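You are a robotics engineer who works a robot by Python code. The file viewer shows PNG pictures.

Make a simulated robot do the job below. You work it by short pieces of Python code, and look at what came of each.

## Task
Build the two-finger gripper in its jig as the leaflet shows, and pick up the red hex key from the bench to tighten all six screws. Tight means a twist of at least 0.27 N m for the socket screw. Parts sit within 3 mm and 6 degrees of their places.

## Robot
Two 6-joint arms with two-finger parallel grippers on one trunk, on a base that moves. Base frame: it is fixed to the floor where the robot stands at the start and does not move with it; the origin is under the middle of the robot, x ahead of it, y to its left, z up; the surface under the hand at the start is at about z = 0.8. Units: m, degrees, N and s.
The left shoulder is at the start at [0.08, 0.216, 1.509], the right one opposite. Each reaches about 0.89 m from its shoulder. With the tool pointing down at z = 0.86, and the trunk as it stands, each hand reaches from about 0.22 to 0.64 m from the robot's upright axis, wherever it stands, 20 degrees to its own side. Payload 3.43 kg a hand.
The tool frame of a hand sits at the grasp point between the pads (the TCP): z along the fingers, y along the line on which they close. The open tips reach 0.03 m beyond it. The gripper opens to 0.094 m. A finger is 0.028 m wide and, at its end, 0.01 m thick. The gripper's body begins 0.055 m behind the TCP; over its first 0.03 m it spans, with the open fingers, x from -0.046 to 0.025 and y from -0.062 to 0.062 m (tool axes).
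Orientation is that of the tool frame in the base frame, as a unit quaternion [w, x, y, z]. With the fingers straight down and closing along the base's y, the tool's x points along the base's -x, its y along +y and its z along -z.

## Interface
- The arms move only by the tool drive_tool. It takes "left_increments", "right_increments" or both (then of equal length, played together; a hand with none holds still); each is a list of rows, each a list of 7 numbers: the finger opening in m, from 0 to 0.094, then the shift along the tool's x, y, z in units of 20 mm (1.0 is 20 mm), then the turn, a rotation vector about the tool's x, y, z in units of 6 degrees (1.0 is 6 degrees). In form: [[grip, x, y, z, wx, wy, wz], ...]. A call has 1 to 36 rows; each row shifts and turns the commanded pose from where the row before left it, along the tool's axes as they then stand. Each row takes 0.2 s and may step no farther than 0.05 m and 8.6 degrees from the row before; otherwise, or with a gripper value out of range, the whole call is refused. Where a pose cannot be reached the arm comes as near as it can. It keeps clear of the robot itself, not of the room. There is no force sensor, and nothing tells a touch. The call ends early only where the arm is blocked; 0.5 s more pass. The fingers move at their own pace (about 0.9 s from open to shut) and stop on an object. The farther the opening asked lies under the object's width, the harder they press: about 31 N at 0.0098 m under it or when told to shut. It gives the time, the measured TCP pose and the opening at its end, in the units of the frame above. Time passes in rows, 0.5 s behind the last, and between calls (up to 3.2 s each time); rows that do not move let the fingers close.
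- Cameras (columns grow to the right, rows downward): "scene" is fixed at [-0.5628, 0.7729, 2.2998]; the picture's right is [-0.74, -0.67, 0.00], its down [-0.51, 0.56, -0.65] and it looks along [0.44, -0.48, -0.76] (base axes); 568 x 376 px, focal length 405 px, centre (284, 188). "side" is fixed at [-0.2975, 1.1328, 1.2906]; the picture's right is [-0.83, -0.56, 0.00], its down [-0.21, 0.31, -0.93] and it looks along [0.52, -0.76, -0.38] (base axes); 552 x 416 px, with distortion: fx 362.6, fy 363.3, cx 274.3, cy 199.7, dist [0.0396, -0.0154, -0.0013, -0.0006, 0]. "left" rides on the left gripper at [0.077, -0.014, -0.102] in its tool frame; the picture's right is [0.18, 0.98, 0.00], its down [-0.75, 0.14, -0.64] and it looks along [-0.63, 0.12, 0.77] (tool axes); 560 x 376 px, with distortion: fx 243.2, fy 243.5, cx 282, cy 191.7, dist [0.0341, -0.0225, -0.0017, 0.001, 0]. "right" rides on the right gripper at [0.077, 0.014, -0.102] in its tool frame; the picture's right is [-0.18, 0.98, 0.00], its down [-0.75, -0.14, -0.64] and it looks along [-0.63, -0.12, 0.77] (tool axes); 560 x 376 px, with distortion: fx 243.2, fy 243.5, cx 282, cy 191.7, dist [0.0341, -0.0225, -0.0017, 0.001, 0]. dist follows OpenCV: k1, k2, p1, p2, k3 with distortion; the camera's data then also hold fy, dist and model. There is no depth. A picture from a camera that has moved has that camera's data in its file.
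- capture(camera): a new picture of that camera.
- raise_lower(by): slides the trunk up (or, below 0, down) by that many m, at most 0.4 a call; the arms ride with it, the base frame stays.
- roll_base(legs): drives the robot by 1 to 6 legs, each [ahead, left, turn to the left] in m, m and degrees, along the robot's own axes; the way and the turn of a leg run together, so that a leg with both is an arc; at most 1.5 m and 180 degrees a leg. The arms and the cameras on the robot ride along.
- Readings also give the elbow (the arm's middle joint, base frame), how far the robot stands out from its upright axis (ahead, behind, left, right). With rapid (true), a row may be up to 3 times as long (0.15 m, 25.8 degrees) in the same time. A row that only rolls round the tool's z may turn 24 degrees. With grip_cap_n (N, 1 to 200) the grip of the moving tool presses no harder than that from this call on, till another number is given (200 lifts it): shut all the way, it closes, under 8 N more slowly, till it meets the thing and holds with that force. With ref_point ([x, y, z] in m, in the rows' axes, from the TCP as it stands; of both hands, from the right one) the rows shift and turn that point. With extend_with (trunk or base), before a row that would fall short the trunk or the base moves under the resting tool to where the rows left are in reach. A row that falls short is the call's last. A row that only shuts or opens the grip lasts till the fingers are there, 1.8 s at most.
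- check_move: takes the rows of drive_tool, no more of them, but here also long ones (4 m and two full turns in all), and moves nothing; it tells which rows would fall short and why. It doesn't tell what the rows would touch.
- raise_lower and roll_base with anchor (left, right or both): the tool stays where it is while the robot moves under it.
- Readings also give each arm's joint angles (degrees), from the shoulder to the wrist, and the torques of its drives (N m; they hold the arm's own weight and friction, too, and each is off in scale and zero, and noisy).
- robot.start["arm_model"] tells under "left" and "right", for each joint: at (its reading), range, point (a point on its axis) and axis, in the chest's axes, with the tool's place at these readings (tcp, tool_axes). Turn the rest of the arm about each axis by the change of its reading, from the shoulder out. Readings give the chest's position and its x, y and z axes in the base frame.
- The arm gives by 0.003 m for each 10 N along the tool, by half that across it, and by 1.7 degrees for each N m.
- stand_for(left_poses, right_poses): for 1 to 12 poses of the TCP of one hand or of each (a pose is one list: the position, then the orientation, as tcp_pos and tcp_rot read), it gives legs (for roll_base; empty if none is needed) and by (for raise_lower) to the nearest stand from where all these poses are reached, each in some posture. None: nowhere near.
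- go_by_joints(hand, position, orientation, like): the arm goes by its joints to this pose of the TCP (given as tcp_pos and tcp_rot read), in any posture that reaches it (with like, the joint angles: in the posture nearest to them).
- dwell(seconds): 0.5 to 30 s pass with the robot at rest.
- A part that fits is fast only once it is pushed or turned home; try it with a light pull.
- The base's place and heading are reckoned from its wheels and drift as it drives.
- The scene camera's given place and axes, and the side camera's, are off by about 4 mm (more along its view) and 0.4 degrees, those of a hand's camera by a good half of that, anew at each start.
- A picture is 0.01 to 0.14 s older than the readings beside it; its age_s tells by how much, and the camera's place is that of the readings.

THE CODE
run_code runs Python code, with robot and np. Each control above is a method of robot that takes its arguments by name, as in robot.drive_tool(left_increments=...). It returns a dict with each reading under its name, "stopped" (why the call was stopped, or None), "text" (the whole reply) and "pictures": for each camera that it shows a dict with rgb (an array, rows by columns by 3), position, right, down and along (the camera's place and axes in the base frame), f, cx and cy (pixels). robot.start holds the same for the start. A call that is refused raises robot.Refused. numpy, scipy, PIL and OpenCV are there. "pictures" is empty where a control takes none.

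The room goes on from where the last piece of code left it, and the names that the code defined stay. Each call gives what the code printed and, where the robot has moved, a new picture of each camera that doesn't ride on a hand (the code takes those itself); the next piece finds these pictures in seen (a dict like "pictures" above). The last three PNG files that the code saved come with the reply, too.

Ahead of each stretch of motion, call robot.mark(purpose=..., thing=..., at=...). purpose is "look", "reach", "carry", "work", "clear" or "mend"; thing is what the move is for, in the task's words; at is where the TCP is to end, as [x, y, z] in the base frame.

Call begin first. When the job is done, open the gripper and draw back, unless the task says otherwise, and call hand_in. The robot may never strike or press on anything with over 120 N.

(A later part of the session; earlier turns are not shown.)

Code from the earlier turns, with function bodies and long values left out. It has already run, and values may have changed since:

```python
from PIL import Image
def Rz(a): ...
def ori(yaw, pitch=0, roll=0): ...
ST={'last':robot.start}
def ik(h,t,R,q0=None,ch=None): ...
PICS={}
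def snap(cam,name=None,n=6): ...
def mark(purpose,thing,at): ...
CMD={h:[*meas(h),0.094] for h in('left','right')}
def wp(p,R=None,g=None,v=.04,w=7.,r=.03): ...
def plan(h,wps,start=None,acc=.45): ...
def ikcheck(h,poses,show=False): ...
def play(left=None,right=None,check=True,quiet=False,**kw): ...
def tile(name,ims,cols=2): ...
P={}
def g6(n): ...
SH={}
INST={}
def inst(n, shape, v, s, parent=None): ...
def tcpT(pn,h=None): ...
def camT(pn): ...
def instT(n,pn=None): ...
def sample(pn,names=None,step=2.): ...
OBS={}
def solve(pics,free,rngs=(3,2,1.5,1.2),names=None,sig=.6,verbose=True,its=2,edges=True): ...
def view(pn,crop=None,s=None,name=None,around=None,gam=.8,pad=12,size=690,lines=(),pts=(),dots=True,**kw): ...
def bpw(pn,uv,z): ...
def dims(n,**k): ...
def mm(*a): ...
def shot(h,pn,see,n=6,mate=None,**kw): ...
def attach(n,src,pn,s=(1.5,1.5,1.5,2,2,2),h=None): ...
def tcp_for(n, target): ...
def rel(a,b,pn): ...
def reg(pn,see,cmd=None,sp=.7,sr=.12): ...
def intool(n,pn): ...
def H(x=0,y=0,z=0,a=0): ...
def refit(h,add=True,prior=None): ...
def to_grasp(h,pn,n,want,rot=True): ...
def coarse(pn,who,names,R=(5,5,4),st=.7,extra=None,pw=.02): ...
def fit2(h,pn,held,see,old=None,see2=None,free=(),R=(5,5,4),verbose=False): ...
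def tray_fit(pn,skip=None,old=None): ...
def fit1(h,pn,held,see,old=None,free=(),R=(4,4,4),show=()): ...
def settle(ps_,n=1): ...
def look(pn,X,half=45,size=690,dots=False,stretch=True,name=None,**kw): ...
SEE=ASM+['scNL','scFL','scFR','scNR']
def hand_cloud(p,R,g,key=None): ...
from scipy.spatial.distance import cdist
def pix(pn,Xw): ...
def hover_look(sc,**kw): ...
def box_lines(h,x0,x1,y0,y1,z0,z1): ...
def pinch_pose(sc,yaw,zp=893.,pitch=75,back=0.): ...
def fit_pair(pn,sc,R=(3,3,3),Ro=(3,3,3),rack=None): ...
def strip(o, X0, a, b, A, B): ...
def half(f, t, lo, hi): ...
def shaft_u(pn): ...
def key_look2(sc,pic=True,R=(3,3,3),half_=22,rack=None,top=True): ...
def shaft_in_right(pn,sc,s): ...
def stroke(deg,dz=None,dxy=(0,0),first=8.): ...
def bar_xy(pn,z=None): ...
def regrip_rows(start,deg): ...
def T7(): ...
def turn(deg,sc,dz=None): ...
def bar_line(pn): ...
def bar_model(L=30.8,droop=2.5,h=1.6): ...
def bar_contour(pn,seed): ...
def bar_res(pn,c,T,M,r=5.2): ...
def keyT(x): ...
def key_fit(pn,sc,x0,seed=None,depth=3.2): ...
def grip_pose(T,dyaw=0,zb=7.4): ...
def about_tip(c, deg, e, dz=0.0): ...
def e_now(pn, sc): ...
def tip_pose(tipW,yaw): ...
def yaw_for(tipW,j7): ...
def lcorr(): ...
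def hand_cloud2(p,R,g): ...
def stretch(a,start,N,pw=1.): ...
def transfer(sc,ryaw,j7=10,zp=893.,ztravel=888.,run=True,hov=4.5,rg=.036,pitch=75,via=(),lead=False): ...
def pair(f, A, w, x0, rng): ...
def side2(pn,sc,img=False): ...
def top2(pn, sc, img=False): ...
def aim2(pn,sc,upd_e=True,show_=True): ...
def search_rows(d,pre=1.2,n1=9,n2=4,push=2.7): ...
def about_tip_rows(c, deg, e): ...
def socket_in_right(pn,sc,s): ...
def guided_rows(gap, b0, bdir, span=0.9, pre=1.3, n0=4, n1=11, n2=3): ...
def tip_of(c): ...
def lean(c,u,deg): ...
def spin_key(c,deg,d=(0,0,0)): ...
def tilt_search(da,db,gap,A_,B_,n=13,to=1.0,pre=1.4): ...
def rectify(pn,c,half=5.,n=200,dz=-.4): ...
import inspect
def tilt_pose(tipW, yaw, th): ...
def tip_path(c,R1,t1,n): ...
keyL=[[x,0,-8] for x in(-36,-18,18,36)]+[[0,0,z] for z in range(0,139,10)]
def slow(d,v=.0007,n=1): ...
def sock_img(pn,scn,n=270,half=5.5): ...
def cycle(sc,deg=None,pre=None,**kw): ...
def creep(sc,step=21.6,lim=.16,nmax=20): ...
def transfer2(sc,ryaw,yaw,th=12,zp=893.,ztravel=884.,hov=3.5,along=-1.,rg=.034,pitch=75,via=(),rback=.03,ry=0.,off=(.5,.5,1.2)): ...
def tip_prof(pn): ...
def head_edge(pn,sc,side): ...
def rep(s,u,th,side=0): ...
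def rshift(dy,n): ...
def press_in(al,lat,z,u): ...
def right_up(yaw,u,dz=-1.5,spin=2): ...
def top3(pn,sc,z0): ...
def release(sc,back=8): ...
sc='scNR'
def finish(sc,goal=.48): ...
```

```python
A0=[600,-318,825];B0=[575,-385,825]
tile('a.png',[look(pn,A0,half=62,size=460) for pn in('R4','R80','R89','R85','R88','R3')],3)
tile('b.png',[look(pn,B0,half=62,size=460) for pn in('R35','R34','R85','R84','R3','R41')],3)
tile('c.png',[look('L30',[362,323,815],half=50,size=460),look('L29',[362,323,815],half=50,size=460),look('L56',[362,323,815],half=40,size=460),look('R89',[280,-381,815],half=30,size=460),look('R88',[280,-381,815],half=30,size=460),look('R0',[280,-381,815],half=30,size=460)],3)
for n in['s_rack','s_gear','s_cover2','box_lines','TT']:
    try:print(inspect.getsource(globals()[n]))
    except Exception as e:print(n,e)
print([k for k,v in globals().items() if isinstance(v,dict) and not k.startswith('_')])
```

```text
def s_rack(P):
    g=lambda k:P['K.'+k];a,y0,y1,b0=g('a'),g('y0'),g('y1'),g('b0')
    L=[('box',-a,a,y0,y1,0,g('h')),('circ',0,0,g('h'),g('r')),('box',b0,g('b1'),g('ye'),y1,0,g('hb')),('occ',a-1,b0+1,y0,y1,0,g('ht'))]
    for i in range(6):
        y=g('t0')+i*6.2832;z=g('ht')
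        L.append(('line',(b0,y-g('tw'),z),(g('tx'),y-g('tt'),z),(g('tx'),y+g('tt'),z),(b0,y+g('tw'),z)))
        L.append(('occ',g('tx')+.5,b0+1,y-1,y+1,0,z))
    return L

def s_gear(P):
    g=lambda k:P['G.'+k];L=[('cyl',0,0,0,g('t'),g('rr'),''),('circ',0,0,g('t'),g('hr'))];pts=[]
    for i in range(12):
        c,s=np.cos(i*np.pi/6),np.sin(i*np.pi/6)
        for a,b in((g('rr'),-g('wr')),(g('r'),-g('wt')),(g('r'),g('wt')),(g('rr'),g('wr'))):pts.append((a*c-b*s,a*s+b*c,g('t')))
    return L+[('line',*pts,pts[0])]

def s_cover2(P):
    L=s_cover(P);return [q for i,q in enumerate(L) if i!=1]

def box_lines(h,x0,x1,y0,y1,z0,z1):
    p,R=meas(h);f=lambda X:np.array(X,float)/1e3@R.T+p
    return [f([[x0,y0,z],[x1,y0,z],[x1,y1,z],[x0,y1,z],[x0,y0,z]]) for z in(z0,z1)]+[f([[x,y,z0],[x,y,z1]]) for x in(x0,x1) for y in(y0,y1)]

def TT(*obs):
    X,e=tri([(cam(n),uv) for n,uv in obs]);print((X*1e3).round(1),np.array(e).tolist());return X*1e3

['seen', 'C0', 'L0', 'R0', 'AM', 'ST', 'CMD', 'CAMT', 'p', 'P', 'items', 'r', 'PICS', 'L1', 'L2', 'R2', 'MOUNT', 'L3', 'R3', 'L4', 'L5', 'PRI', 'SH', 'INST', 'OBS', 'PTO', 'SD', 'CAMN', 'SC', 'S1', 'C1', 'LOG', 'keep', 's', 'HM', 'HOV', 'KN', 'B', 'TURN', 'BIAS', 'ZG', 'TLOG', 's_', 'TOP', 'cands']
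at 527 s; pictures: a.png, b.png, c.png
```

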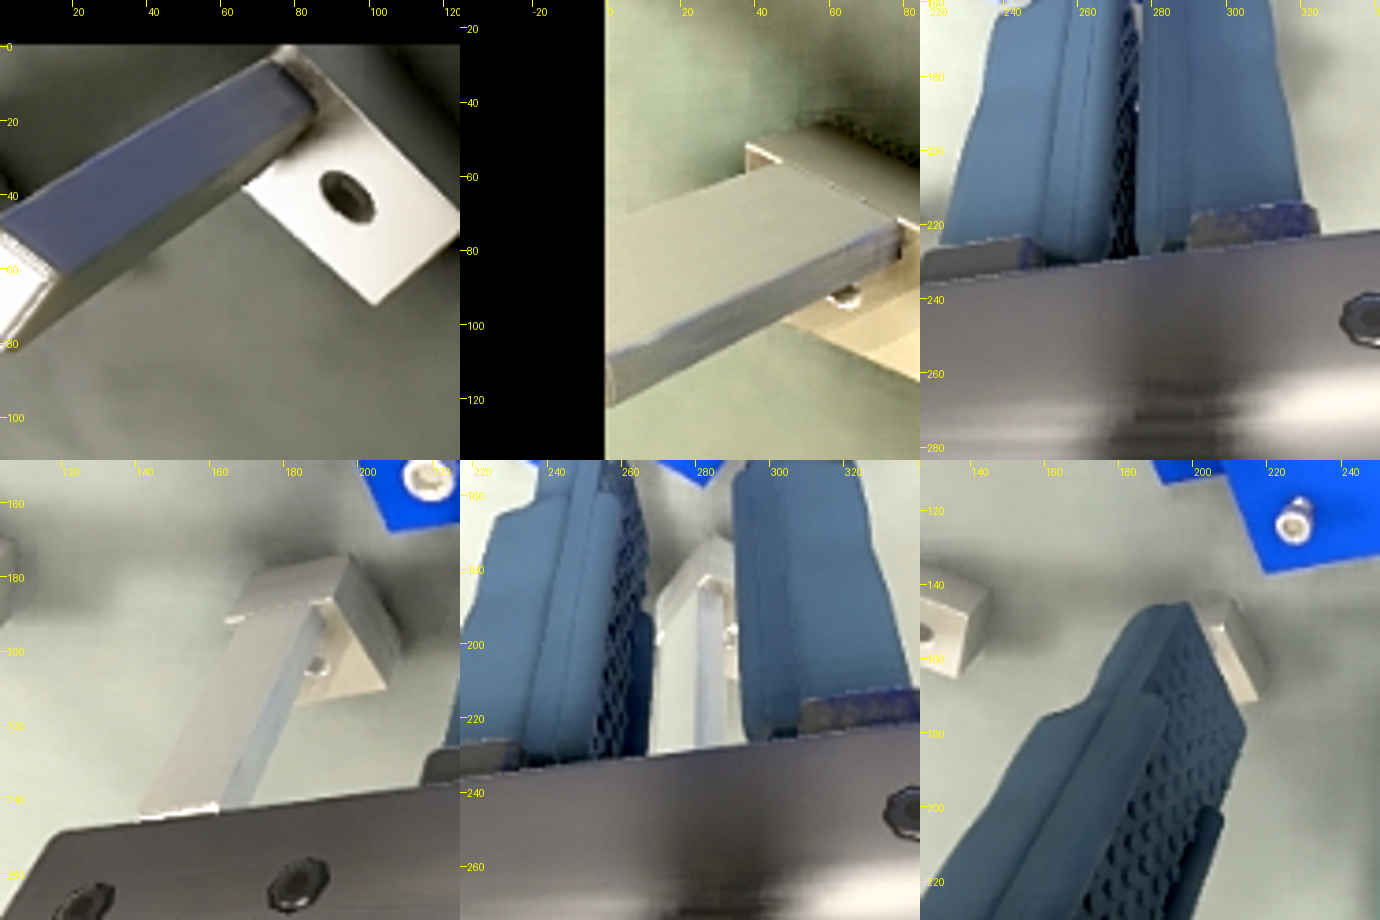

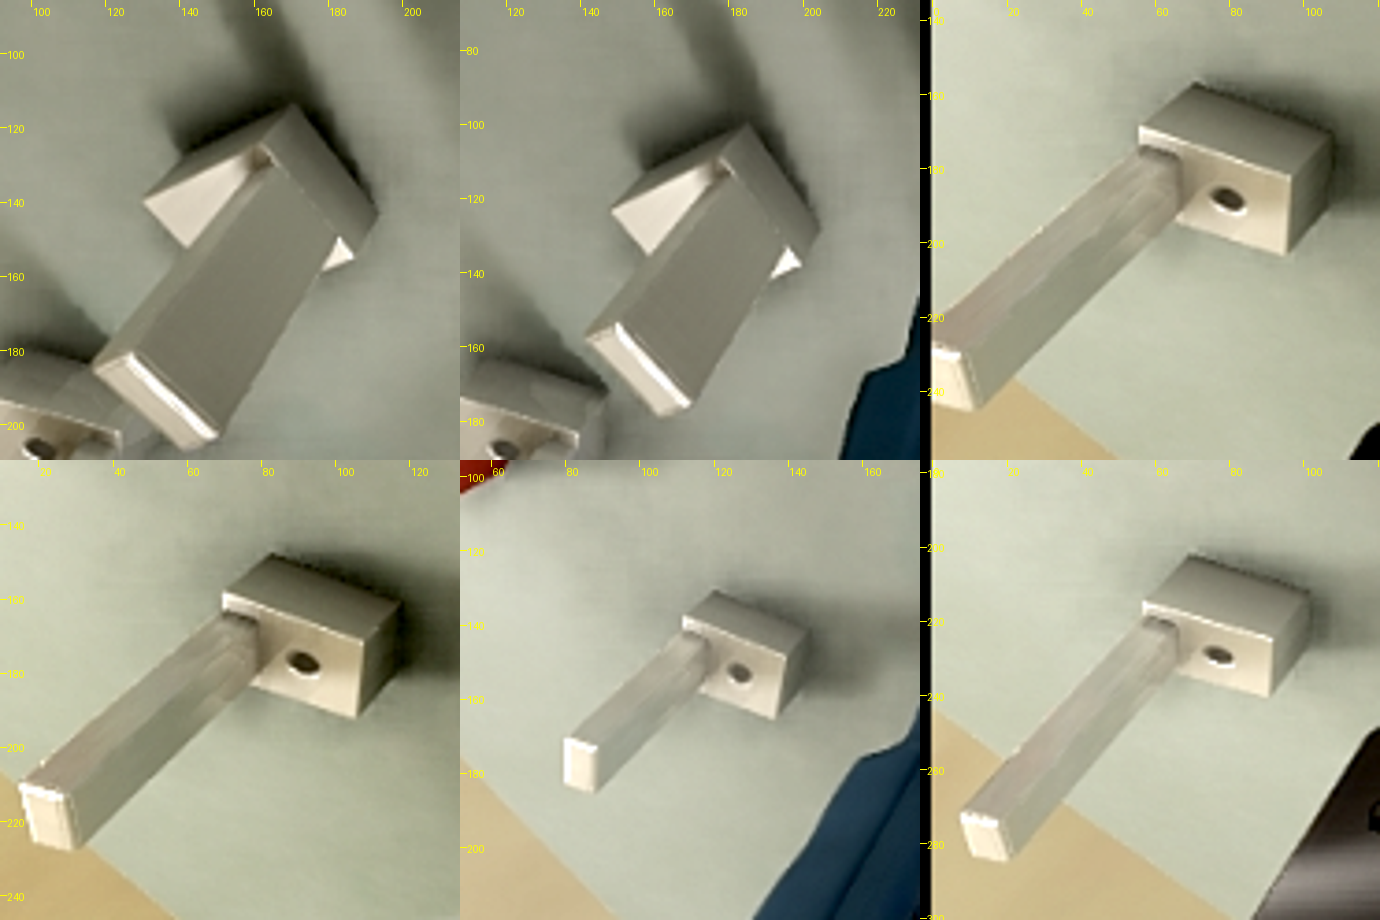

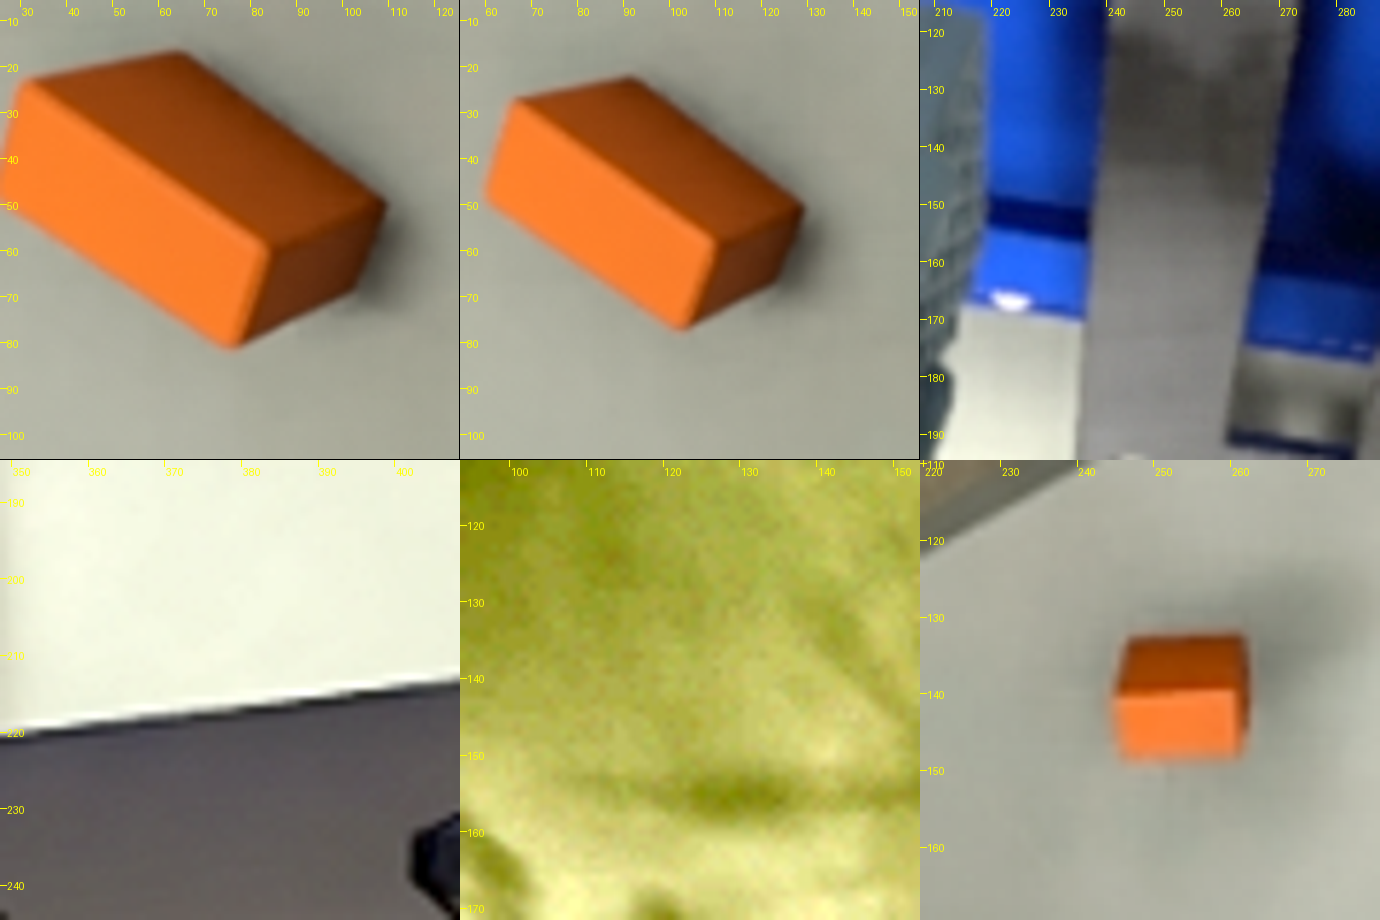

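```python
f=lambda pn,uv,z:np.array(bpw(pn,uv,z)).round(1).tolist()
print('bottom',f('R85',(71,157),800),f('R85',(108,170),800),f('R84',(83,148),800),f('R84',(117.5,161),800),f('R35',(170,113.5),800),f('R35',(193,143),800))
for z in(814,817,820):print(z,f('R85',(55.5,168.5),z),f('R85',(96.5,182),z),f('R85',(95.5,203),z),f('R85',(79.5,188.3),z),'|',f('R35',(130,140),z),f('R35',(164,124.5),z),f('R35',(186.5,154.5),z))
for z in(865,870,875):print(z,[f('R35',q,z) for q in((117,185),(127,180.5),(150,203),(142,207))],'|',[f('R84',q,z) for q in((15,210),(28,212),(31,227.5),(19,226))])
print(SH.keys());print(SH['tray'](P) if callable(SH['tray']) else SH['tray']);print(SH['cover2'](P));print({k:round(P[k],2) for k in P if k.startswith('K.')})
```

```text
bottom [558.4, -380.5, 800.0] [573.5, -361.2, 800.0] [558.6, -380.8, 800.0] [573.9, -361.8, 800.0] [576.5, -396.2, 800.0] [558.5, -382.2, 800.0]
814 [558.5, -382.3, 814.0] [573.9, -362.2, 814.0] [592.1, -376.5, 814.0] [577.0, -378.3, 814.0] | [591.7, -375.6, 814.0] [575.2, -395.8, 814.0] [558.6, -381.4, 814.0]
817 [557.0, -378.6, 817.0] [572.1, -359.0, 817.0] [590.0, -372.9, 817.0] [575.1, -374.7, 817.0] | [590.6, -378.0, 817.0] [574.5, -397.7, 817.0] [558.3, -383.6, 817.0]
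820 [555.6, -374.9, 820.0] [570.4, -355.8, 820.0] [587.8, -369.4, 820.0] [573.3, -371.1, 820.0] | [589.6, -380.4, 820.0] [573.7, -399.6, 820.0] [557.9, -385.9, 820.0]
865 [[576.1, -389.4, 865.0], [572.5, -394.1, 865.0], [561.6, -384.7, 865.0], [564.5, -380.3, 865.0]] | [[561.6, -383.0, 865.0], [564.3, -376.6, 865.0], [576.3, -386.0, 865.0], [573.8, -392.5, 865.0]]
870 [[574.2, -394.9, 870.0], [570.8, -399.3, 870.0], [560.5, -390.5, 870.0], [563.3, -386.3, 870.0]] | [[558.1, -374.7, 870.0], [560.7, -368.5, 870.0], [572.1, -377.5, 870.0], [569.7, -383.7, 870.0]]
875 [[572.3, -400.3, 875.0], [569.0, -404.5, 875.0], [559.4, -396.2, 875.0], [562.0, -392.3, 875.0]] | [[554.6, -366.3, 875.0], [557.1, -360.5, 875.0], [567.9, -369.0, 875.0], [565.7, -374.8, 875.0]]
dict_keys(['tips', 'jig', 'tray', 'screw', 'pin', 'house', 'brown', 'cover', 'motor', 'rails', 'gear', 'shaft', 'house2', 'rack', 'house3', 'cover2', 'screwH', 'key'])
[('box', np.float64(-34.877712022866305), np.float64(34.877712022866305), np.float64(-67.2752909153902), np.float64(67.2752909153902), 0, np.float64(14.597735539555964))]
[('rect', np.float64(-28.87458763027266), np.float64(28.87458763027266), np.float64(-59.6766838681499), np.float64(59.6766838681499), 0), ('rect', np.float64(-8.764907586343096), np.float64(8.764907586343096), np.float64(-46.35180893287325), np.float64(46.35180893287325), 0), ('rect', np.float64(-8.764907586343096), np.float64(8.764907586343096), np.float64(-46.35180893287325), np.float64(46.35180893287325), np.float64(-4.145206080918295)), ('occ', np.float64(-8.764907586343096), np.float64(-28.87458763027266), np.float64(-59.6766838681499), np.float64(59.6766838681499), np.float64(-4.145206080918295), 0), ('occ', np.float64(-28.87458763027266), np.float64(28.87458763027266), np.float64(-46.35180893287325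), np.float64(-59.6766838681499), np.float64(-4.145206080918295), 0), ('circ', 0, np.float64(-53.34659070774631), 0, np.float64(3.377460021883918)), ('circ', np.float64(-20.967038695001783), np.float64(-53.34659070774631), 0, np.float64(2.9028049829505767)), ('circ', np.float64(20.967038695001783), np.float64(-53.34659070774631), 0, np.float64(2.9028049829505767)), ('occ', np.float64(8.764907586343096), np.float64(28.87458763027266), np.float64(-59.6766838681499), np.float64(59.6766838681499), np.float64(-4.145206080918295), 0), ('occ', np.float64(-28.87458763027266), np.float64(28.87458763027266), np.float64(46.35180893287325), np.float64(59.6766838681499), np.float64(-4.145206080918295), 0), ('circ', 0, np.float64(53.34659070774631), 0, np.float64(3.377460021883918)), ('circ', np.float64(-20.967038695001783), np.float64(53.34659070774631), 0, np.float64(2.9028049829505767)), ('circ', np.float64(20.967038695001783), np.float64(53.34659070774631), 0, np.float64(2.9028049829505767))]
{'K.a': np.float64(7.78), 'K.y0': np.float64(-10.48), 'K.y1': np.float64(6.61), 'K.h': np.float64(28.94), 'K.b0': np.float64(14.22), 'K.b1': np.float64(19.66), 'K.ye': np.float64(-51.48), 'K.hb': np.float64(10.92), 'K.ht': np.float64(10.25), 'K.tx': np.float64(10.13), 'K.t0': np.float64(-47.47), 'K.tw': np.float64(2.35), 'K.tt': np.float64(0.55), 'K.r': np.float64(2.85), 'K.hx': np.float64(0.0)}
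at 527 s; pictures: none, as the robot has not moved
```

```python
def s_fing(P):
    g=lambda k:P['Fg.'+k]
    return [('box',-g('a'),g('a'),g('y0'),g('y1'),0,g('h')),('circ',0,0,g('h'),g('r')),('box',-g('pa'),g('pa'),g('p0'),g('p1'),g('h'),g('hp'))]
SH['fing']=s_fing
dims('Fg',a=(11.4,1),y0=(-14.2,1.5),y1=(11,1.5),h=(14,1.5),r=(2.9,.5),pa=(7.8,1),p0=(-14,1.5),p1=(-7.5,1.5),hp=(63.5,2))
inst('fB0','fing',[577,-378.3,800,-37.6,0,0],[3,3,.01,5,0,0])
for pn in('R4','R85','R88','R80'):pass
print(f('R4',(94,40.5),814),f('R4',(66,38),814),f('R4',(101,70),814),f('R4',(125,48),814),f('R85',(189.5,204),814),f('R85',(193,186),814),f('R85',(208,210),814),f('R85',(165,192),814))
print(OBS.get('R35'),OBS.get('R3'),OBS.get('R85'),OBS.get('R41'),OBS.get('R4'))
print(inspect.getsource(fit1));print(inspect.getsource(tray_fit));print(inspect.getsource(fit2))
```

```text
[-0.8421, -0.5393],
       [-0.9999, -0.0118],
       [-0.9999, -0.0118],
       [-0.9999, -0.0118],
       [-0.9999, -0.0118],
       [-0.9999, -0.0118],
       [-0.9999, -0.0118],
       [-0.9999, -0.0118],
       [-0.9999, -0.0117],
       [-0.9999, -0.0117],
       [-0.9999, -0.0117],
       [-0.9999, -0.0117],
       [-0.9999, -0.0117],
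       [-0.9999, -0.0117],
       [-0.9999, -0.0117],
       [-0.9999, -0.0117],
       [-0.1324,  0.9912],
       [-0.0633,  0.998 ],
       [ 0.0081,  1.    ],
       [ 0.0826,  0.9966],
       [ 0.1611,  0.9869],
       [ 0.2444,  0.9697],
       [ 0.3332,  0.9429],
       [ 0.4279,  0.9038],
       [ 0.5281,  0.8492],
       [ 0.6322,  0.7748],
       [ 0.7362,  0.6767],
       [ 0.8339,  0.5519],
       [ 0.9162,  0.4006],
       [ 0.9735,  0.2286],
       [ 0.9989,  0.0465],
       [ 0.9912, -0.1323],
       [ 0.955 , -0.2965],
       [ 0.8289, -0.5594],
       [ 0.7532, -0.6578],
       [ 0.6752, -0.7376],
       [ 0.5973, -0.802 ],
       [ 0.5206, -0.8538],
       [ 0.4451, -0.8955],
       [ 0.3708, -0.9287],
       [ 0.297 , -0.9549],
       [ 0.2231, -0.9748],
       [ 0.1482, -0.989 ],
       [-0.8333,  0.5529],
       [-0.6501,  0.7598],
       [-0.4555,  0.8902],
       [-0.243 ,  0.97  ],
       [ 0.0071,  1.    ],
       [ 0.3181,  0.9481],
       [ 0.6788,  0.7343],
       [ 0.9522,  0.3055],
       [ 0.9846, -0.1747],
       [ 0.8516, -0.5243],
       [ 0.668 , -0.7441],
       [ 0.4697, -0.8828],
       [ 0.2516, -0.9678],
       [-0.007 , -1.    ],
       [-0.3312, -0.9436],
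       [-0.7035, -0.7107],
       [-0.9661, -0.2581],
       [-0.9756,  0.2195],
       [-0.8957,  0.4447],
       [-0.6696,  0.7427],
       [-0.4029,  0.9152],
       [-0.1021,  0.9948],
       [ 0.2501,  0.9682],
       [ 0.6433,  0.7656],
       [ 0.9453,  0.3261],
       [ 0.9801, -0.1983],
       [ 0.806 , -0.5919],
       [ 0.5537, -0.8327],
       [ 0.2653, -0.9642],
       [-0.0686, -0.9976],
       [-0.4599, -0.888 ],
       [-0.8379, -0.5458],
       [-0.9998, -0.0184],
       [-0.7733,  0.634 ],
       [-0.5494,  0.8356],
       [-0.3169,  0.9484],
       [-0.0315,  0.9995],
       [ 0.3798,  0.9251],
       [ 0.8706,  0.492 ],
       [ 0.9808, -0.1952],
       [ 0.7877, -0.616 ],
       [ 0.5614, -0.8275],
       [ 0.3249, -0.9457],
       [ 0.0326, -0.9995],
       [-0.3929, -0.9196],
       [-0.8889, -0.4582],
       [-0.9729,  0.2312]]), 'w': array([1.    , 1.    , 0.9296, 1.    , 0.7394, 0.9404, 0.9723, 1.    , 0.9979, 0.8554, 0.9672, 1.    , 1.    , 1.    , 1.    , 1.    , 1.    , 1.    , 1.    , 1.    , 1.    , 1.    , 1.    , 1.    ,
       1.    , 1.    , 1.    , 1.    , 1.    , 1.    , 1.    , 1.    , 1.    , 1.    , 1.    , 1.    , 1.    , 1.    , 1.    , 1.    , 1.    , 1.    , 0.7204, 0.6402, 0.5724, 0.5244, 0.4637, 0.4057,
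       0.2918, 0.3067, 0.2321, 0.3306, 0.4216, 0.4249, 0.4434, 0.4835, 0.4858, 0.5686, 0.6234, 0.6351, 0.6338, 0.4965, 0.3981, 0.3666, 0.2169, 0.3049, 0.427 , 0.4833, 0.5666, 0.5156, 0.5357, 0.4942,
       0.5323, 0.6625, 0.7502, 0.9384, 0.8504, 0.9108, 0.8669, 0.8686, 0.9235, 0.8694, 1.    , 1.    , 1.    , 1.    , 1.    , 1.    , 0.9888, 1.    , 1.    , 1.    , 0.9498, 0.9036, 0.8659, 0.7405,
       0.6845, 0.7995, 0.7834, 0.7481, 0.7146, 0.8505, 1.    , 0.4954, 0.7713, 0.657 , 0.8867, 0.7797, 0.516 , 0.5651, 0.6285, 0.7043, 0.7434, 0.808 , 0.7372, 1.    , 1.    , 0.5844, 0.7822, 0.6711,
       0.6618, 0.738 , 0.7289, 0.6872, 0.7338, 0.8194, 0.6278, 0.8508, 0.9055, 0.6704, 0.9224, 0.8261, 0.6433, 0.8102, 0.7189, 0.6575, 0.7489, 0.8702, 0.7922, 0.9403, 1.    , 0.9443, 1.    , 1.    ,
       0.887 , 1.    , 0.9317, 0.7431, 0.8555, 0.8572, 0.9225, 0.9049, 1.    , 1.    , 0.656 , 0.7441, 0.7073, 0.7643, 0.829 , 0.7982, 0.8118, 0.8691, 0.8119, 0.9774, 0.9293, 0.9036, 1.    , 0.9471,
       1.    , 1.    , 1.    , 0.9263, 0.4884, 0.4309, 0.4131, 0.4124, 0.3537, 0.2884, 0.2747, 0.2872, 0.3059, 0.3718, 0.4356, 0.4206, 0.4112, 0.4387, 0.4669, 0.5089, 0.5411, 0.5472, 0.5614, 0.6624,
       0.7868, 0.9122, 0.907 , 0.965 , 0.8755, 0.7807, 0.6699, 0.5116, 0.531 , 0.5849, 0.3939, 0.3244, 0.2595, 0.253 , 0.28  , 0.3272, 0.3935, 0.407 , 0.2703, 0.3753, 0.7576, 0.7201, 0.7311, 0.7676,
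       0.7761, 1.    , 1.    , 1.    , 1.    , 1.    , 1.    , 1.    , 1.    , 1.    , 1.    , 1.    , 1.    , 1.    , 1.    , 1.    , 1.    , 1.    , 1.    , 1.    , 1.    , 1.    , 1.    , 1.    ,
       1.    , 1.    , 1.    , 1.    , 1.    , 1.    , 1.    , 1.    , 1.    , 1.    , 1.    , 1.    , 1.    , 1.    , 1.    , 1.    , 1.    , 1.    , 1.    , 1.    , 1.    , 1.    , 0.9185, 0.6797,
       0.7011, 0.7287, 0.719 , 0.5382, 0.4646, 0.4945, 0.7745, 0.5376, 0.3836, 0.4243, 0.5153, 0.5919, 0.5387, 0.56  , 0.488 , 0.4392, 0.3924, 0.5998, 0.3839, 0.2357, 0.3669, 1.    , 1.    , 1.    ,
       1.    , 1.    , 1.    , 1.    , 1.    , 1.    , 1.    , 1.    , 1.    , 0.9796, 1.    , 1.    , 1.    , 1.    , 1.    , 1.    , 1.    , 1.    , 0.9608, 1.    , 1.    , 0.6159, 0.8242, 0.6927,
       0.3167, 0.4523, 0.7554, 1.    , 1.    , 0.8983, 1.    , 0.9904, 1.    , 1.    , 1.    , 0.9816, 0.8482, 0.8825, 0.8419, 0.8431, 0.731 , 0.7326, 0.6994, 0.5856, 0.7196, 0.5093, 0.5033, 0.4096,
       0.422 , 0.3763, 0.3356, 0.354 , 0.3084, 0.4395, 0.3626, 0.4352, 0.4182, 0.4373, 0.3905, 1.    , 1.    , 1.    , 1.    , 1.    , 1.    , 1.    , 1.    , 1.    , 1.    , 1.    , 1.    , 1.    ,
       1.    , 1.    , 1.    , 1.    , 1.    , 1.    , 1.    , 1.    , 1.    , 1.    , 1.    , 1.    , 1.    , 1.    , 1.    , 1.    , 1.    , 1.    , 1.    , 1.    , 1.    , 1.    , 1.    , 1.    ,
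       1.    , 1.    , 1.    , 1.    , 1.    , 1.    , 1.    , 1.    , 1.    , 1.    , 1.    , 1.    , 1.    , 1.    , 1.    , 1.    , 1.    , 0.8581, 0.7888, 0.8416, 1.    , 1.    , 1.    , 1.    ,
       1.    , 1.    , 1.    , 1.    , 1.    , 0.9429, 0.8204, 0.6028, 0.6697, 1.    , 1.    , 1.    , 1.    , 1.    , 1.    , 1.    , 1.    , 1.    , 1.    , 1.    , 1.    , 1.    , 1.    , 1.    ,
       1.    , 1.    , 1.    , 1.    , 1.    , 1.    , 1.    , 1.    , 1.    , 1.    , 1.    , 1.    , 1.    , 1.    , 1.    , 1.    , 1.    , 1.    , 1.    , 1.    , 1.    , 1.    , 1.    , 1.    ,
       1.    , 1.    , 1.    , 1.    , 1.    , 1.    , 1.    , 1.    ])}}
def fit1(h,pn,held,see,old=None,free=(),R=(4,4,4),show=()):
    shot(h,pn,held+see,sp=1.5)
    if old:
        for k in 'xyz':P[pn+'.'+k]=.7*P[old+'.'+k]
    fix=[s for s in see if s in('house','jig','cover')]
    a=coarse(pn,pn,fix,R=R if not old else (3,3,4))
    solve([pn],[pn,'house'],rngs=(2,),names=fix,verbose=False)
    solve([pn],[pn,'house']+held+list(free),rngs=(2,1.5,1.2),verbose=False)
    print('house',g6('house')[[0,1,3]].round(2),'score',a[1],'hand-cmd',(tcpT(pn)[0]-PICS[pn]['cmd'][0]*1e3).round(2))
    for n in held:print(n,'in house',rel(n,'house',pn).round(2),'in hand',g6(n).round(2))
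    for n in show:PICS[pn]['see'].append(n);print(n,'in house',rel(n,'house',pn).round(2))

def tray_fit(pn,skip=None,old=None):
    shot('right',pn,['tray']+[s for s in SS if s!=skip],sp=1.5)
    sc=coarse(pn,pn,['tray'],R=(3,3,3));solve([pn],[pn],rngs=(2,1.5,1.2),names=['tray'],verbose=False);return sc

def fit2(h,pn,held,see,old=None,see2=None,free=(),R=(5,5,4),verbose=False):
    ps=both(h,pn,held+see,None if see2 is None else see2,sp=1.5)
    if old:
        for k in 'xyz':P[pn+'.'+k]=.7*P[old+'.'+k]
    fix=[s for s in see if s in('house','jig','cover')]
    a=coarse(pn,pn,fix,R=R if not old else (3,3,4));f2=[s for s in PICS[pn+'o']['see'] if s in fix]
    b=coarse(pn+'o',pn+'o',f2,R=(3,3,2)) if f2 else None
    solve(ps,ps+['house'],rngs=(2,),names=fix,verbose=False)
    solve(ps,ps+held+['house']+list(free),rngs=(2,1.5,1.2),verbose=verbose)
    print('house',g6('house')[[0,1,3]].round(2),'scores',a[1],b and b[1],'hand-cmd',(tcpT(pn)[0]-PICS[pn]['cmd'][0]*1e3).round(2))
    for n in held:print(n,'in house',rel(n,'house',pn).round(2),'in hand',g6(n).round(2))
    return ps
at 527 s; pictures: none, as the robot has not moved
```

```python
print(f('R4',(94,40.5),814),f('R4',(66,38),814),f('R4',(101,70),814),f('R4',(125,48),814),f('R85',(189.5,204),814),f('R85',(193,186),814),f('R85',(208,210),814),f('R85',(165,192),814))
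PB=['R34','R35','R84','R85','R40','R41','R3']
for pn in PB:
    print(pn,PICS[pn].get('see'))
    if 'fB0' not in PICS[pn]['see']:PICS[pn]['see']=list(PICS[pn]['see'])+['fB0']
FD=['Fg.'+k for k in('a','y0','y1','h','r','pa','p0','p1','hp')]
solve(PB,['fB0']+FD+PB,rngs=(3,2,1.5,1.2),verbose=False)
print(g6('fB0').round(2),{k:round(P[k],2) for k in FD})
tile('b.png',[look(pn,B0,half=62,size=460,dots=True) for pn in('R35','R34','R85','R84','R3','R41')],3)
```

```text
[604.2, -308.7, 814.0] [596.8, -320.6, 814.0] [615.5, -319.7, 814.0] [613.8, -297.3, 814.0] [605.9, -306.0, 814.0] [589.5, -296.0, 814.0] [614.6, -294.4, 814.0] [591.2, -318.8, 814.0]
R34 ['rackR0']
R35 ['rackRH']
R84 ['tray', 'sf2', 'sf3', 'sn2', 'sn3']
R85 ['tray', 'sf3', 'sn2', 'sn3']
R40 ['tray', 'sf0', 'sf1', 'sf2', 'sf3', 'sn0', 'sn1', 'sn2', 'sn3']
R41 ['tray', 'sf0', 'sf1', 'sf2', 'sf3', 'sn0', 'sn2', 'sn3']
R3 ['tray', 'house0', 'sf0', 'sf1', 'sf2', 'sf3', 'sn0', 'sn1', 'sn2', 'sn3', 'rackR0']
[ 576.9  -377.99  800.    -38.19    0.      0.  ] {'Fg.a': np.float64(11.85), 'Fg.y0': np.float64(-14.55), 'Fg.y1': np.float64(10.73), 'Fg.h': np.float64(13.83), 'Fg.r': np.float64(2.77), 'Fg.pa': np.float64(7.84), 'Fg.p0': np.float64(-14.06), 'Fg.p1': np.float64(-8.28), 'Fg.hp': np.float64(63.91)}
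at 527 s; pictures: b.png
```

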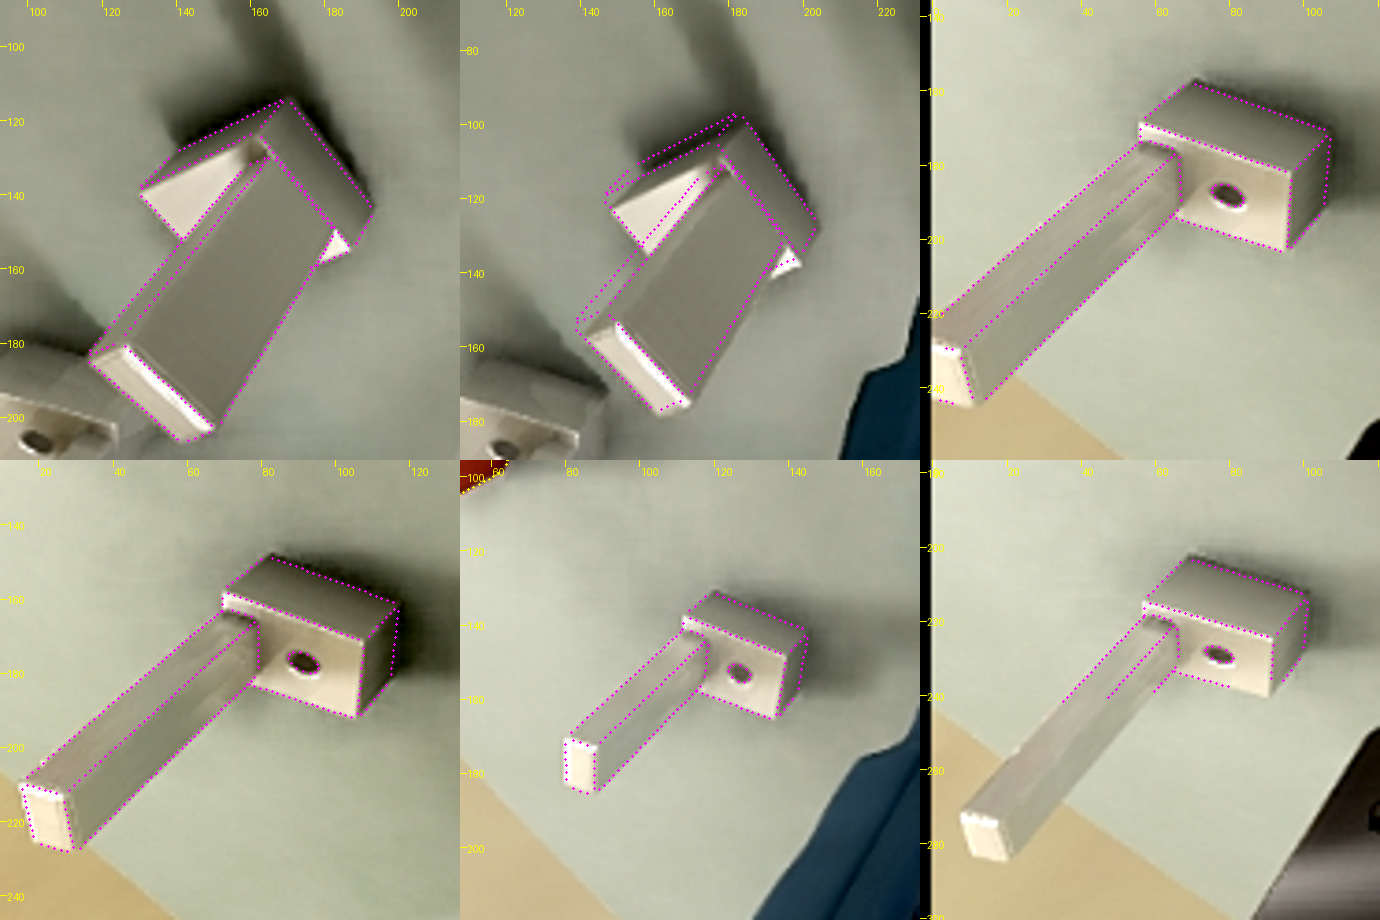

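```python
inst('fA0','fing',[604.8,-307.5,800,-86,0,0],[3,3,.01,5,0,0])
PA=['R4','R80','R79','R84','R85','R3','R88']
for pn in PA:
    if 'fA0' not in PICS[pn]['see']:PICS[pn]['see']=list(PICS[pn]['see'])+['fA0']
solve(PA,['fA0'],rngs=(3,2,1.5,1.2),names=['fA0'],verbose=False);print(g6('fA0').round(2))
tile('b.png',[look(pn,A0,half=62,size=460,dots=True) for pn in('R4','R80','R85')],3)
Image.fromarray(np.hstack([PICS['R3']['rgb'],PICS['R85']['rgb']])).save('a.png')
def fgrasp(n,flip,off=4.,z=44.+30.7):
    T=instT(n);yaw=g6(n)[3]+180*flip;R=ori(yaw);p=T[0]+T[1]@[0,(P['Fg.p0']+P['Fg.p1'])/2,z]-R[:,0]*off;return p/1e3,R
for n in('fA0','fB0'):
    for fl in(0,1):
        p,R=fgrasp(n,fl)
        for dz in(0,.04):
            q,e=ik('right',p+[0,0,dz],R,[-15,30,0,60,0,-90,0])[:2];print(n,fl,(p*1e3).round(0),np.round(q),np.round(e,2))
```

```text
[ 604.49 -306.47  800.    -85.76    0.      0.  ]
fA0 0 [ 594. -311.  875.] [ 12.  36.   0.  31.  -0. -67.  75.] 0.0
fA0 0 [ 594. -311.  875.] [ 12.  31.   0.  49.  -0. -79.  75.] 0.0
fA0 1 [ 593. -303.  875.] [  11.   35.    0.   33.   -0.  -68. -105.] 0.0
fA0 1 [ 593. -303.  875.] [  11.   30.    0.   50.   -0.  -80. -105.] 0.0
fB0 0 [ 573. -389.  875.] [ 21.  36.   0.  30.  -0. -67.  18.] 0.0
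fB0 0 [ 573. -389.  875.] [ 21.  31.   0.  48.  -0. -79.  18.] 0.0
fB0 1 [ 567. -384.  875.] [  20.   33.    0.   36.   -0.  -69. -162.] 0.0
fB0 1 [ 567. -384.  875.] [  20.   29.    0.   51.   -0.  -80. -162.] 0.0
at 527 s; pictures: b.png, a.png
```

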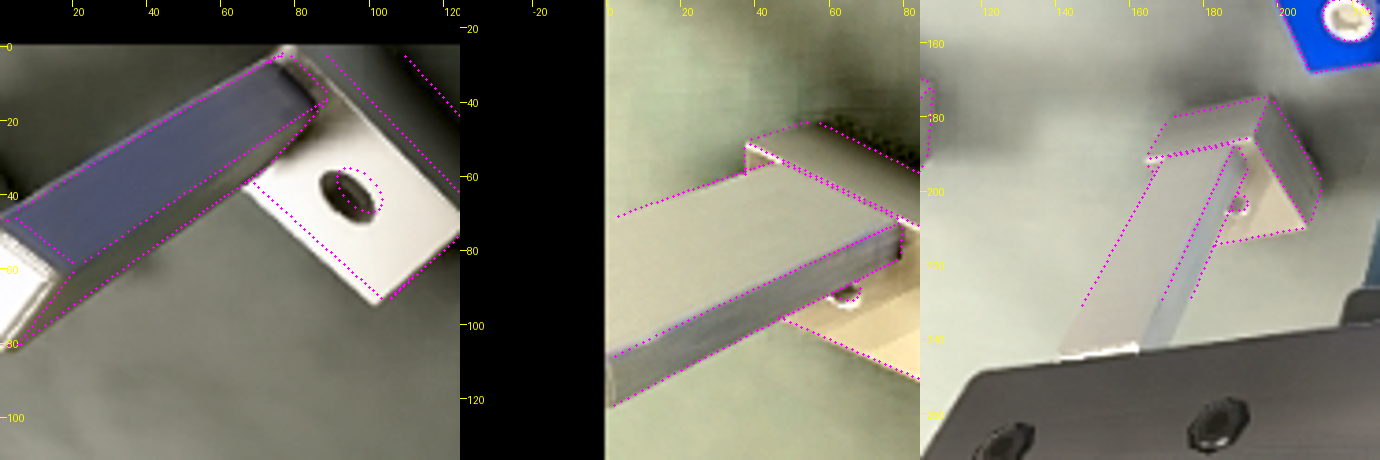

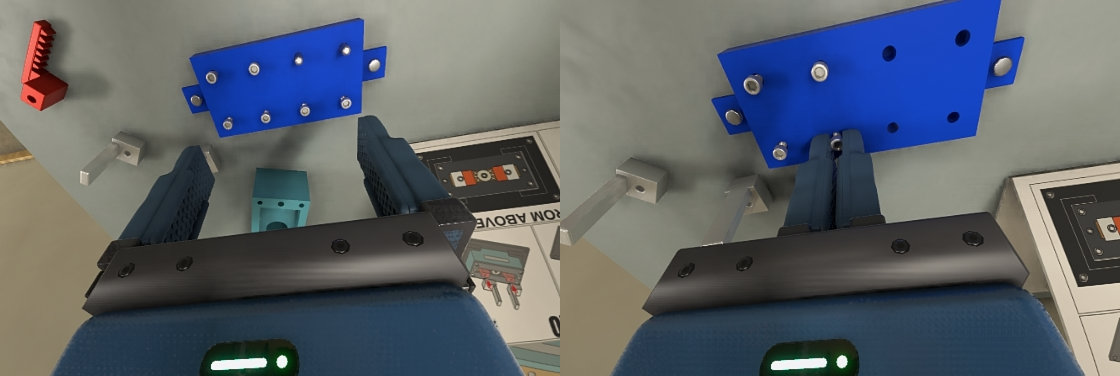

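```python
c=CMD['left'];PARK=(mm(398,185,1000),ori(-20))
bL=plan('left',[wp(c[0]+mm(0,0,7),v=.003,r=0),wp(c[0]+mm(0,0,30),v=.012,r=.012),wp(mm(385,90,1036),ori(5),v=.03,r=.04),wp(*PARK,v=.03)])
c=CMD['right'];pg,Rg=fgrasp('fA0',1);hv=pg+mm(0,0,32)
aR=plan('right',[wp(c[0]-c[1][:,2]*.04+mm(0,0,8),v=.018,r=.02),wp(mm(450,-230,950),ori(80,35),g=.03,v=.04,w=8,r=.08),wp(hv+mm(0,0,18),Rg,v=.035,w=8,r=.015),wp(hv,v=.01)])
aR=settle(aR);print(len(bL),len(aR),ikcheck('left',bL),ikcheck('right',aR))
print([int(cdist(hand_cloud2(*aR[min(i,len(aR)-1)]),hand_cloud(*bL[min(i,len(bL)-1)],keyL)).min()) for i in range(max(len(aR),len(bL)))])
print([tip_of(x).round(0).tolist() for x in bL])
print([(x[0]*1e3+x[1]@[77,14,-102]).round(0).tolist() for x in aR[:10]])
```

```text
17 17 2.8998116625436058e-11 2.460053701756704e-11
[16, 22, 30, 41, 66, 106, 149, 176, 209, 246, 277, 305, 332, 357, 380, 395, 400]
[[371.0, -48.0, 869.0], [371.0, -48.0, 872.0], [371.0, -48.0, 877.0], [371.0, -48.0, 889.0], [372.0, -40.0, 896.0], [373.0, -24.0, 897.0], [375.0, -5.0, 897.0], [377.0, 13.0, 897.0], [379.0, 31.0, 898.0], [381.0, 50.0, 898.0], [383.0, 69.0, 897.0], [385.0, 89.0, 895.0], [388.0, 112.0, 890.0], [392.0, 137.0, 881.0], [395.0, 163.0, 871.0], [398.0, 180.0, 865.0], [399.0, 186.0, 862.0]]
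[[288.0, -174.0, 859.0], [281.0, -188.0, 866.0], [281.0, -207.0, 877.0], [296.0, -231.0, 892.0], [320.0, -260.0, 913.0], [346.0, -287.0, 934.0], [373.0, -312.0, 955.0], [403.0, -332.0, 973.0], [434.0, -349.0, 989.0], [468.0, -362.0, 1002.0]]
at 527 s; pictures: none, as the robot has not moved
```

```python
mark('reach','grey finger',pg);play(left=bL,right=aR,quiet=True);refit('left');refit('right')
def fing_fit(pn,n,others=()):
    shot('right',pn,['tray','sn2','sn3',n,*others],sp=1.5);a=coarse(pn,pn,['tray',n],R=(3,3,3))
    solve([pn],[pn],rngs=(2,1.5),verbose=False);solve([pn],[pn,n],rngs=(2,1.5,1.2),verbose=False);print(a,g6(n).round(2),'hand-cmd',(tcpT(pn)[0]-PICS[pn]['cmd'][0]*1e3).round(2),'in hand',np.round(intool(n,pn),2) if False else '')
fing_fit('R191','fA0')
shot('left','L191',SEE,sp=1.5);print(coarse('L191','L191',['house','jig','cover'],R=(3,3,3)));solve(['L191'],['L191','house'],rngs=(2,1.5,1.2),verbose=False)
tile('a.png',[look('R191',instT('fA0')[0]+[0,0,30],half=100,dots=True),look('L191',H(0,0,56)[0],half=70,dots=True)])
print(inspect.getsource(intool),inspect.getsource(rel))
```

```text
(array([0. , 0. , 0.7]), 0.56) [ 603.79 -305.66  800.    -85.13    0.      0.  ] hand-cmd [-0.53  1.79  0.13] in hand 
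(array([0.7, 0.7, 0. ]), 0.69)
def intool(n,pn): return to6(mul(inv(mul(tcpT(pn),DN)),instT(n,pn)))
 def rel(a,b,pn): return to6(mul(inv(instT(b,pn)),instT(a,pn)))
at 531 s; pictures: scene, side, a.png
```

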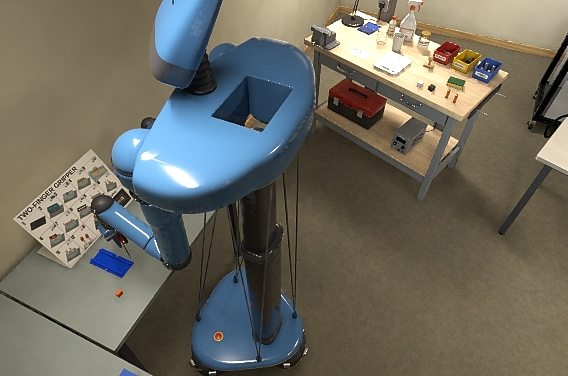

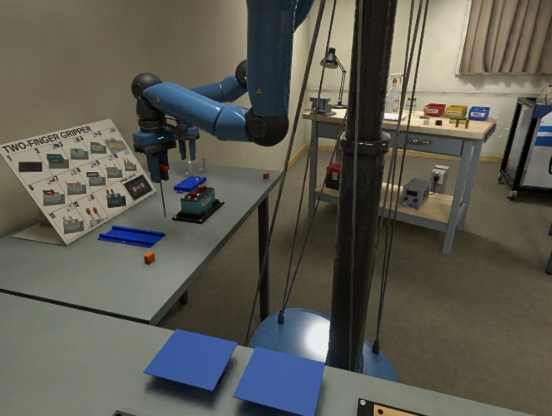

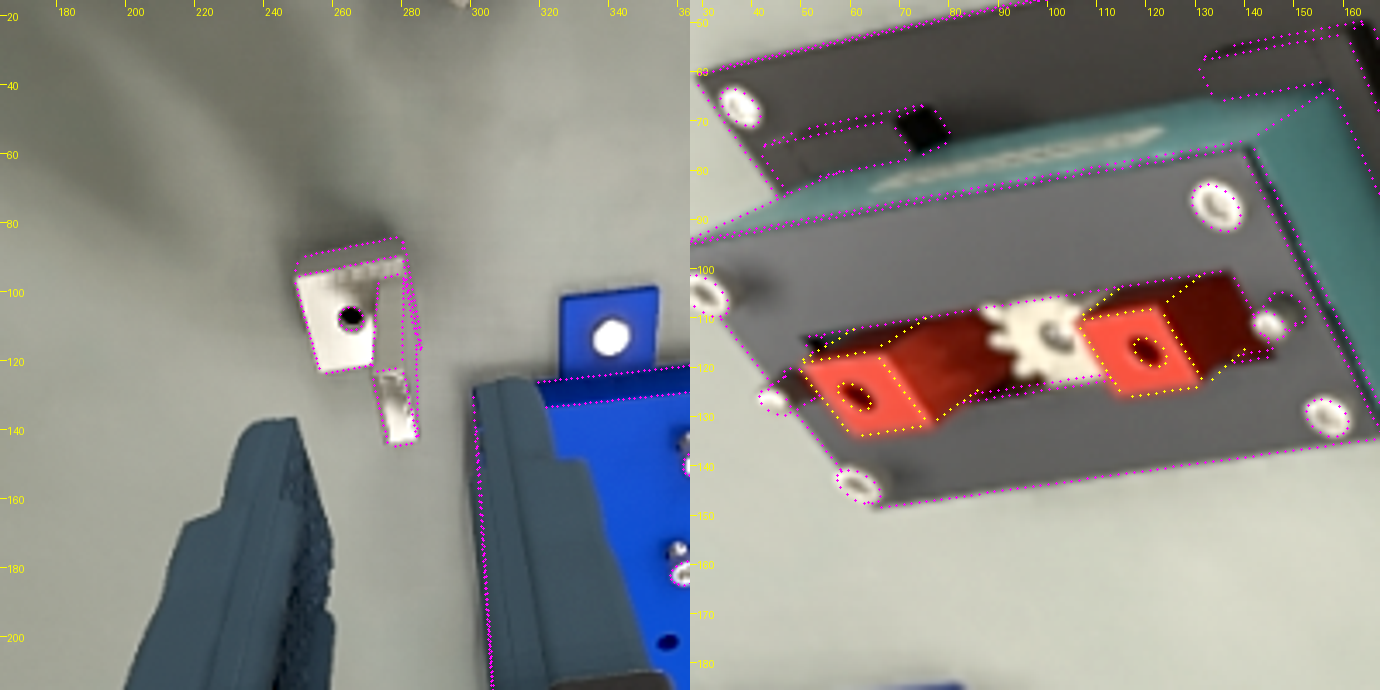

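```python
PM=(P['Fg.p0']+P['Fg.p1'])/2;print(PM,intool('fA0','R191').round(2))
want=(np.array([-4.,PM,-74.7]),Rz(180));p,R=to_grasp('right','R191','fA0',want);print((p*1e3).round(1))
mark('reach','grey finger',p);a=plan('right',[wp(p+mm(0,0,14),R,g=.022,v=.012,r=.004),wp(p,v=.006)]);a=settle(a)+[[p,R,0]]
play(right=a,quiet=True,grip_cap_n=200);print(ST['last']['right_gripper_width'])
fing_fit('R192','fA0');print(intool('fA0','R192').round(2))
tile('a.png',[look('R192',instT('fA0')[0]+[0,0,25],half=60,dots=True),look('R192',instT('fA0')[0]+[0,0,25],half=60)])
```

```text
-11.17021456518497 [  -4.82  -11.29 -106.94 -179.39    0.15    0.18]
[ 592.8 -304.4  874.6]
0.0056
(array([0. , 0.7, 0. ]), 0.61) [ 603.5  -305.36  800.    -85.3     0.      0.  ] hand-cmd [-1.03  1.   -1.6 ] in hand 
[  -3.1   -11.26  -72.99 -179.99   -0.15   -0.18]
at 533 s; pictures: scene, side, a.png
```

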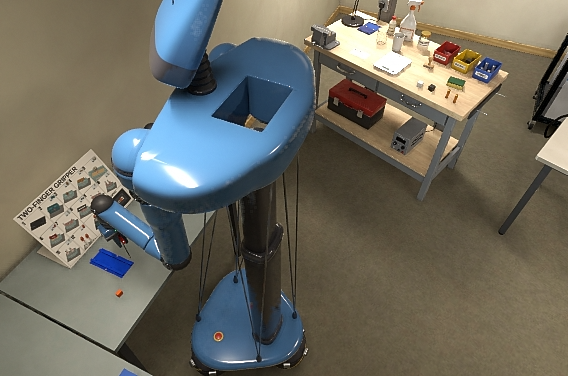

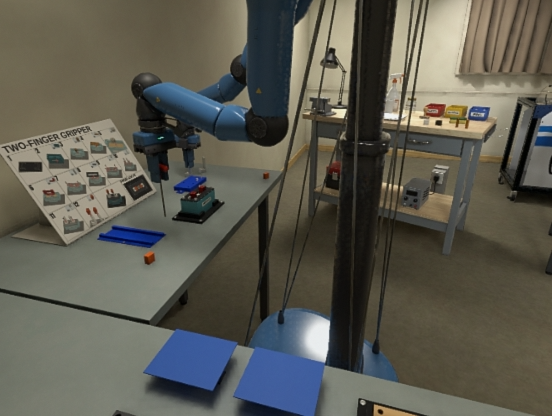

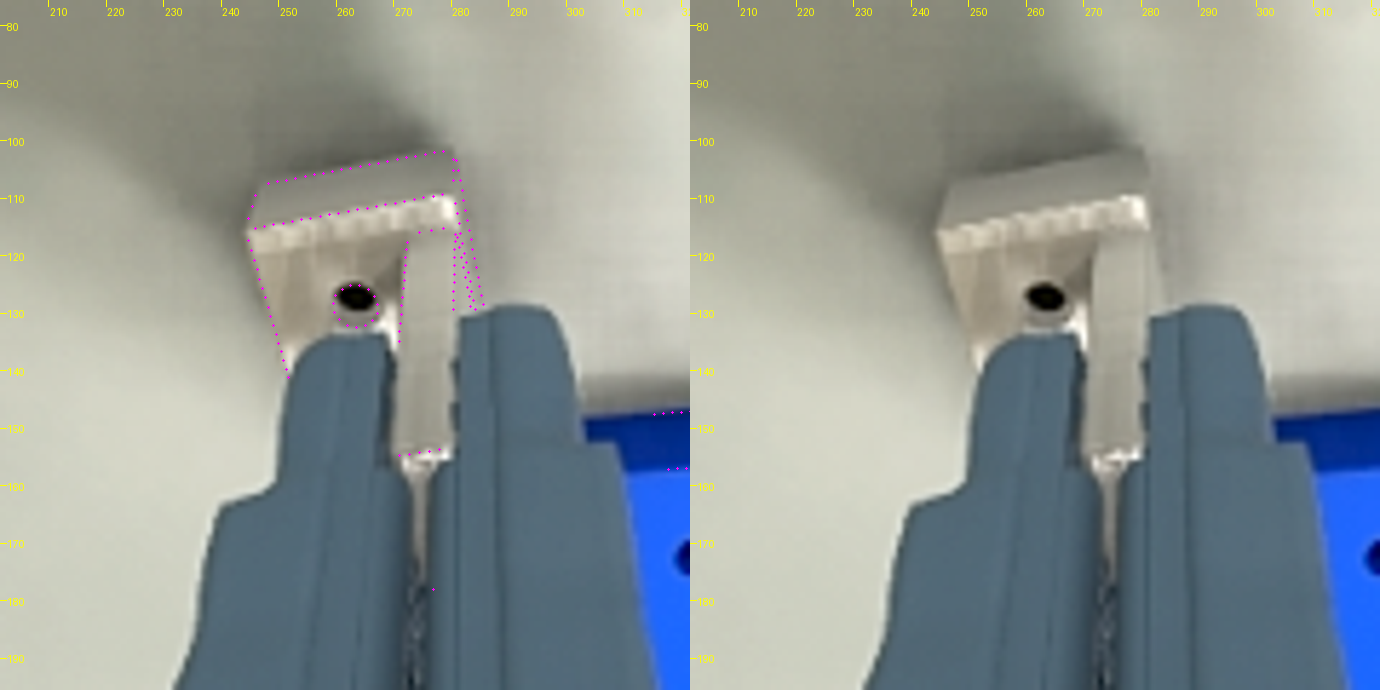

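```python
attach('fH','fA0','R192',s=(.4,.3,.5,.4,.4,.4));print(g6('rackR').round(2),g6('rackL').round(2))
def fing_target(rk,h,dx=0,dy=0):
    T=instT(rk);return T[0]+T[1]@[0,0,P['K.h']+h]+instT('house')[1]@[dx,dy,0],T[1]
p,R=tcp_for('fH',fing_target('rackR',16));print((p*1e3).round(1),np.degrees(np.arctan2(-R[1,0],-R[0,0])))
c=CMD['right'];mark('carry','grey finger',p+mm(0,0,-26))
a=plan('right',[wp(c[0]+mm(0,0,45),v=.02,r=.025),wp([.47,-.15,p[2]+.012],ori(35),v=.04,w=8,r=.08),wp(p+mm(0,0,10),R,v=.03,w=8,r=.008),wp(p,v=.006)]);a=settle(a)
print(len(a),[int(cdist(hand_cloud(*x),hand_cloud(*CMD['left'],keyL)).min()) for x in a[-5:]],[(x[0]*1e3-[0,0,73]).round(0).tolist() for x in a[2:-2:2]])
play(right=a,quiet=True);refit('right')
ps=fit2('right','R193',['fH'],SEE,see2=SEE,free=['rackR','rackL'])
print(g6('rackR').round(2),g6('rackL').round(2),rel('fH','rackR','R193').round(2))
X=H(0,-31,72)[0];tile('a.png',[look('R193',X,half=55,dots=True),look('R193o',X,half=45,dots=True)])
```

```text
[ -0.24 -31.32  40.27 180.25   0.01  -0.04] [ 0.15 31.43 40.36 -0.13  0.03  0.04]
[394.2 -17.1 965.3] 0.14491260144542858
19 [82, 70, 67, 67, 67] [[587.0, -297.0, 846.0], [559.0, -261.0, 863.0], [526.0, -221.0, 878.0], [494.0, -179.0, 892.0], [461.0, -132.0, 901.0], [431.0, -82.0, 903.0], [403.0, -33.0, 903.0], [394.0, -17.0, 897.0]]
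house [ 0.48  0.18 -0.37] scores 0.72 0.67 hand-cmd [0.74 1.62 0.77]
fH in house [   0.71  -29.59   86.14 -179.72    0.05   -0.31] in hand [  -3.11  -11.29  -72.85 -179.98   -0.17   -0.25]
[  0.12 -30.65  39.98 179.2   -0.09   0.25] [ 0.15 30.29 39.88  1.49 -0.06 -0.11] [-0.5  -0.86 46.17  1.08  0.15 -0.56]
at 537 s; pictures: scene, side, a.png
```

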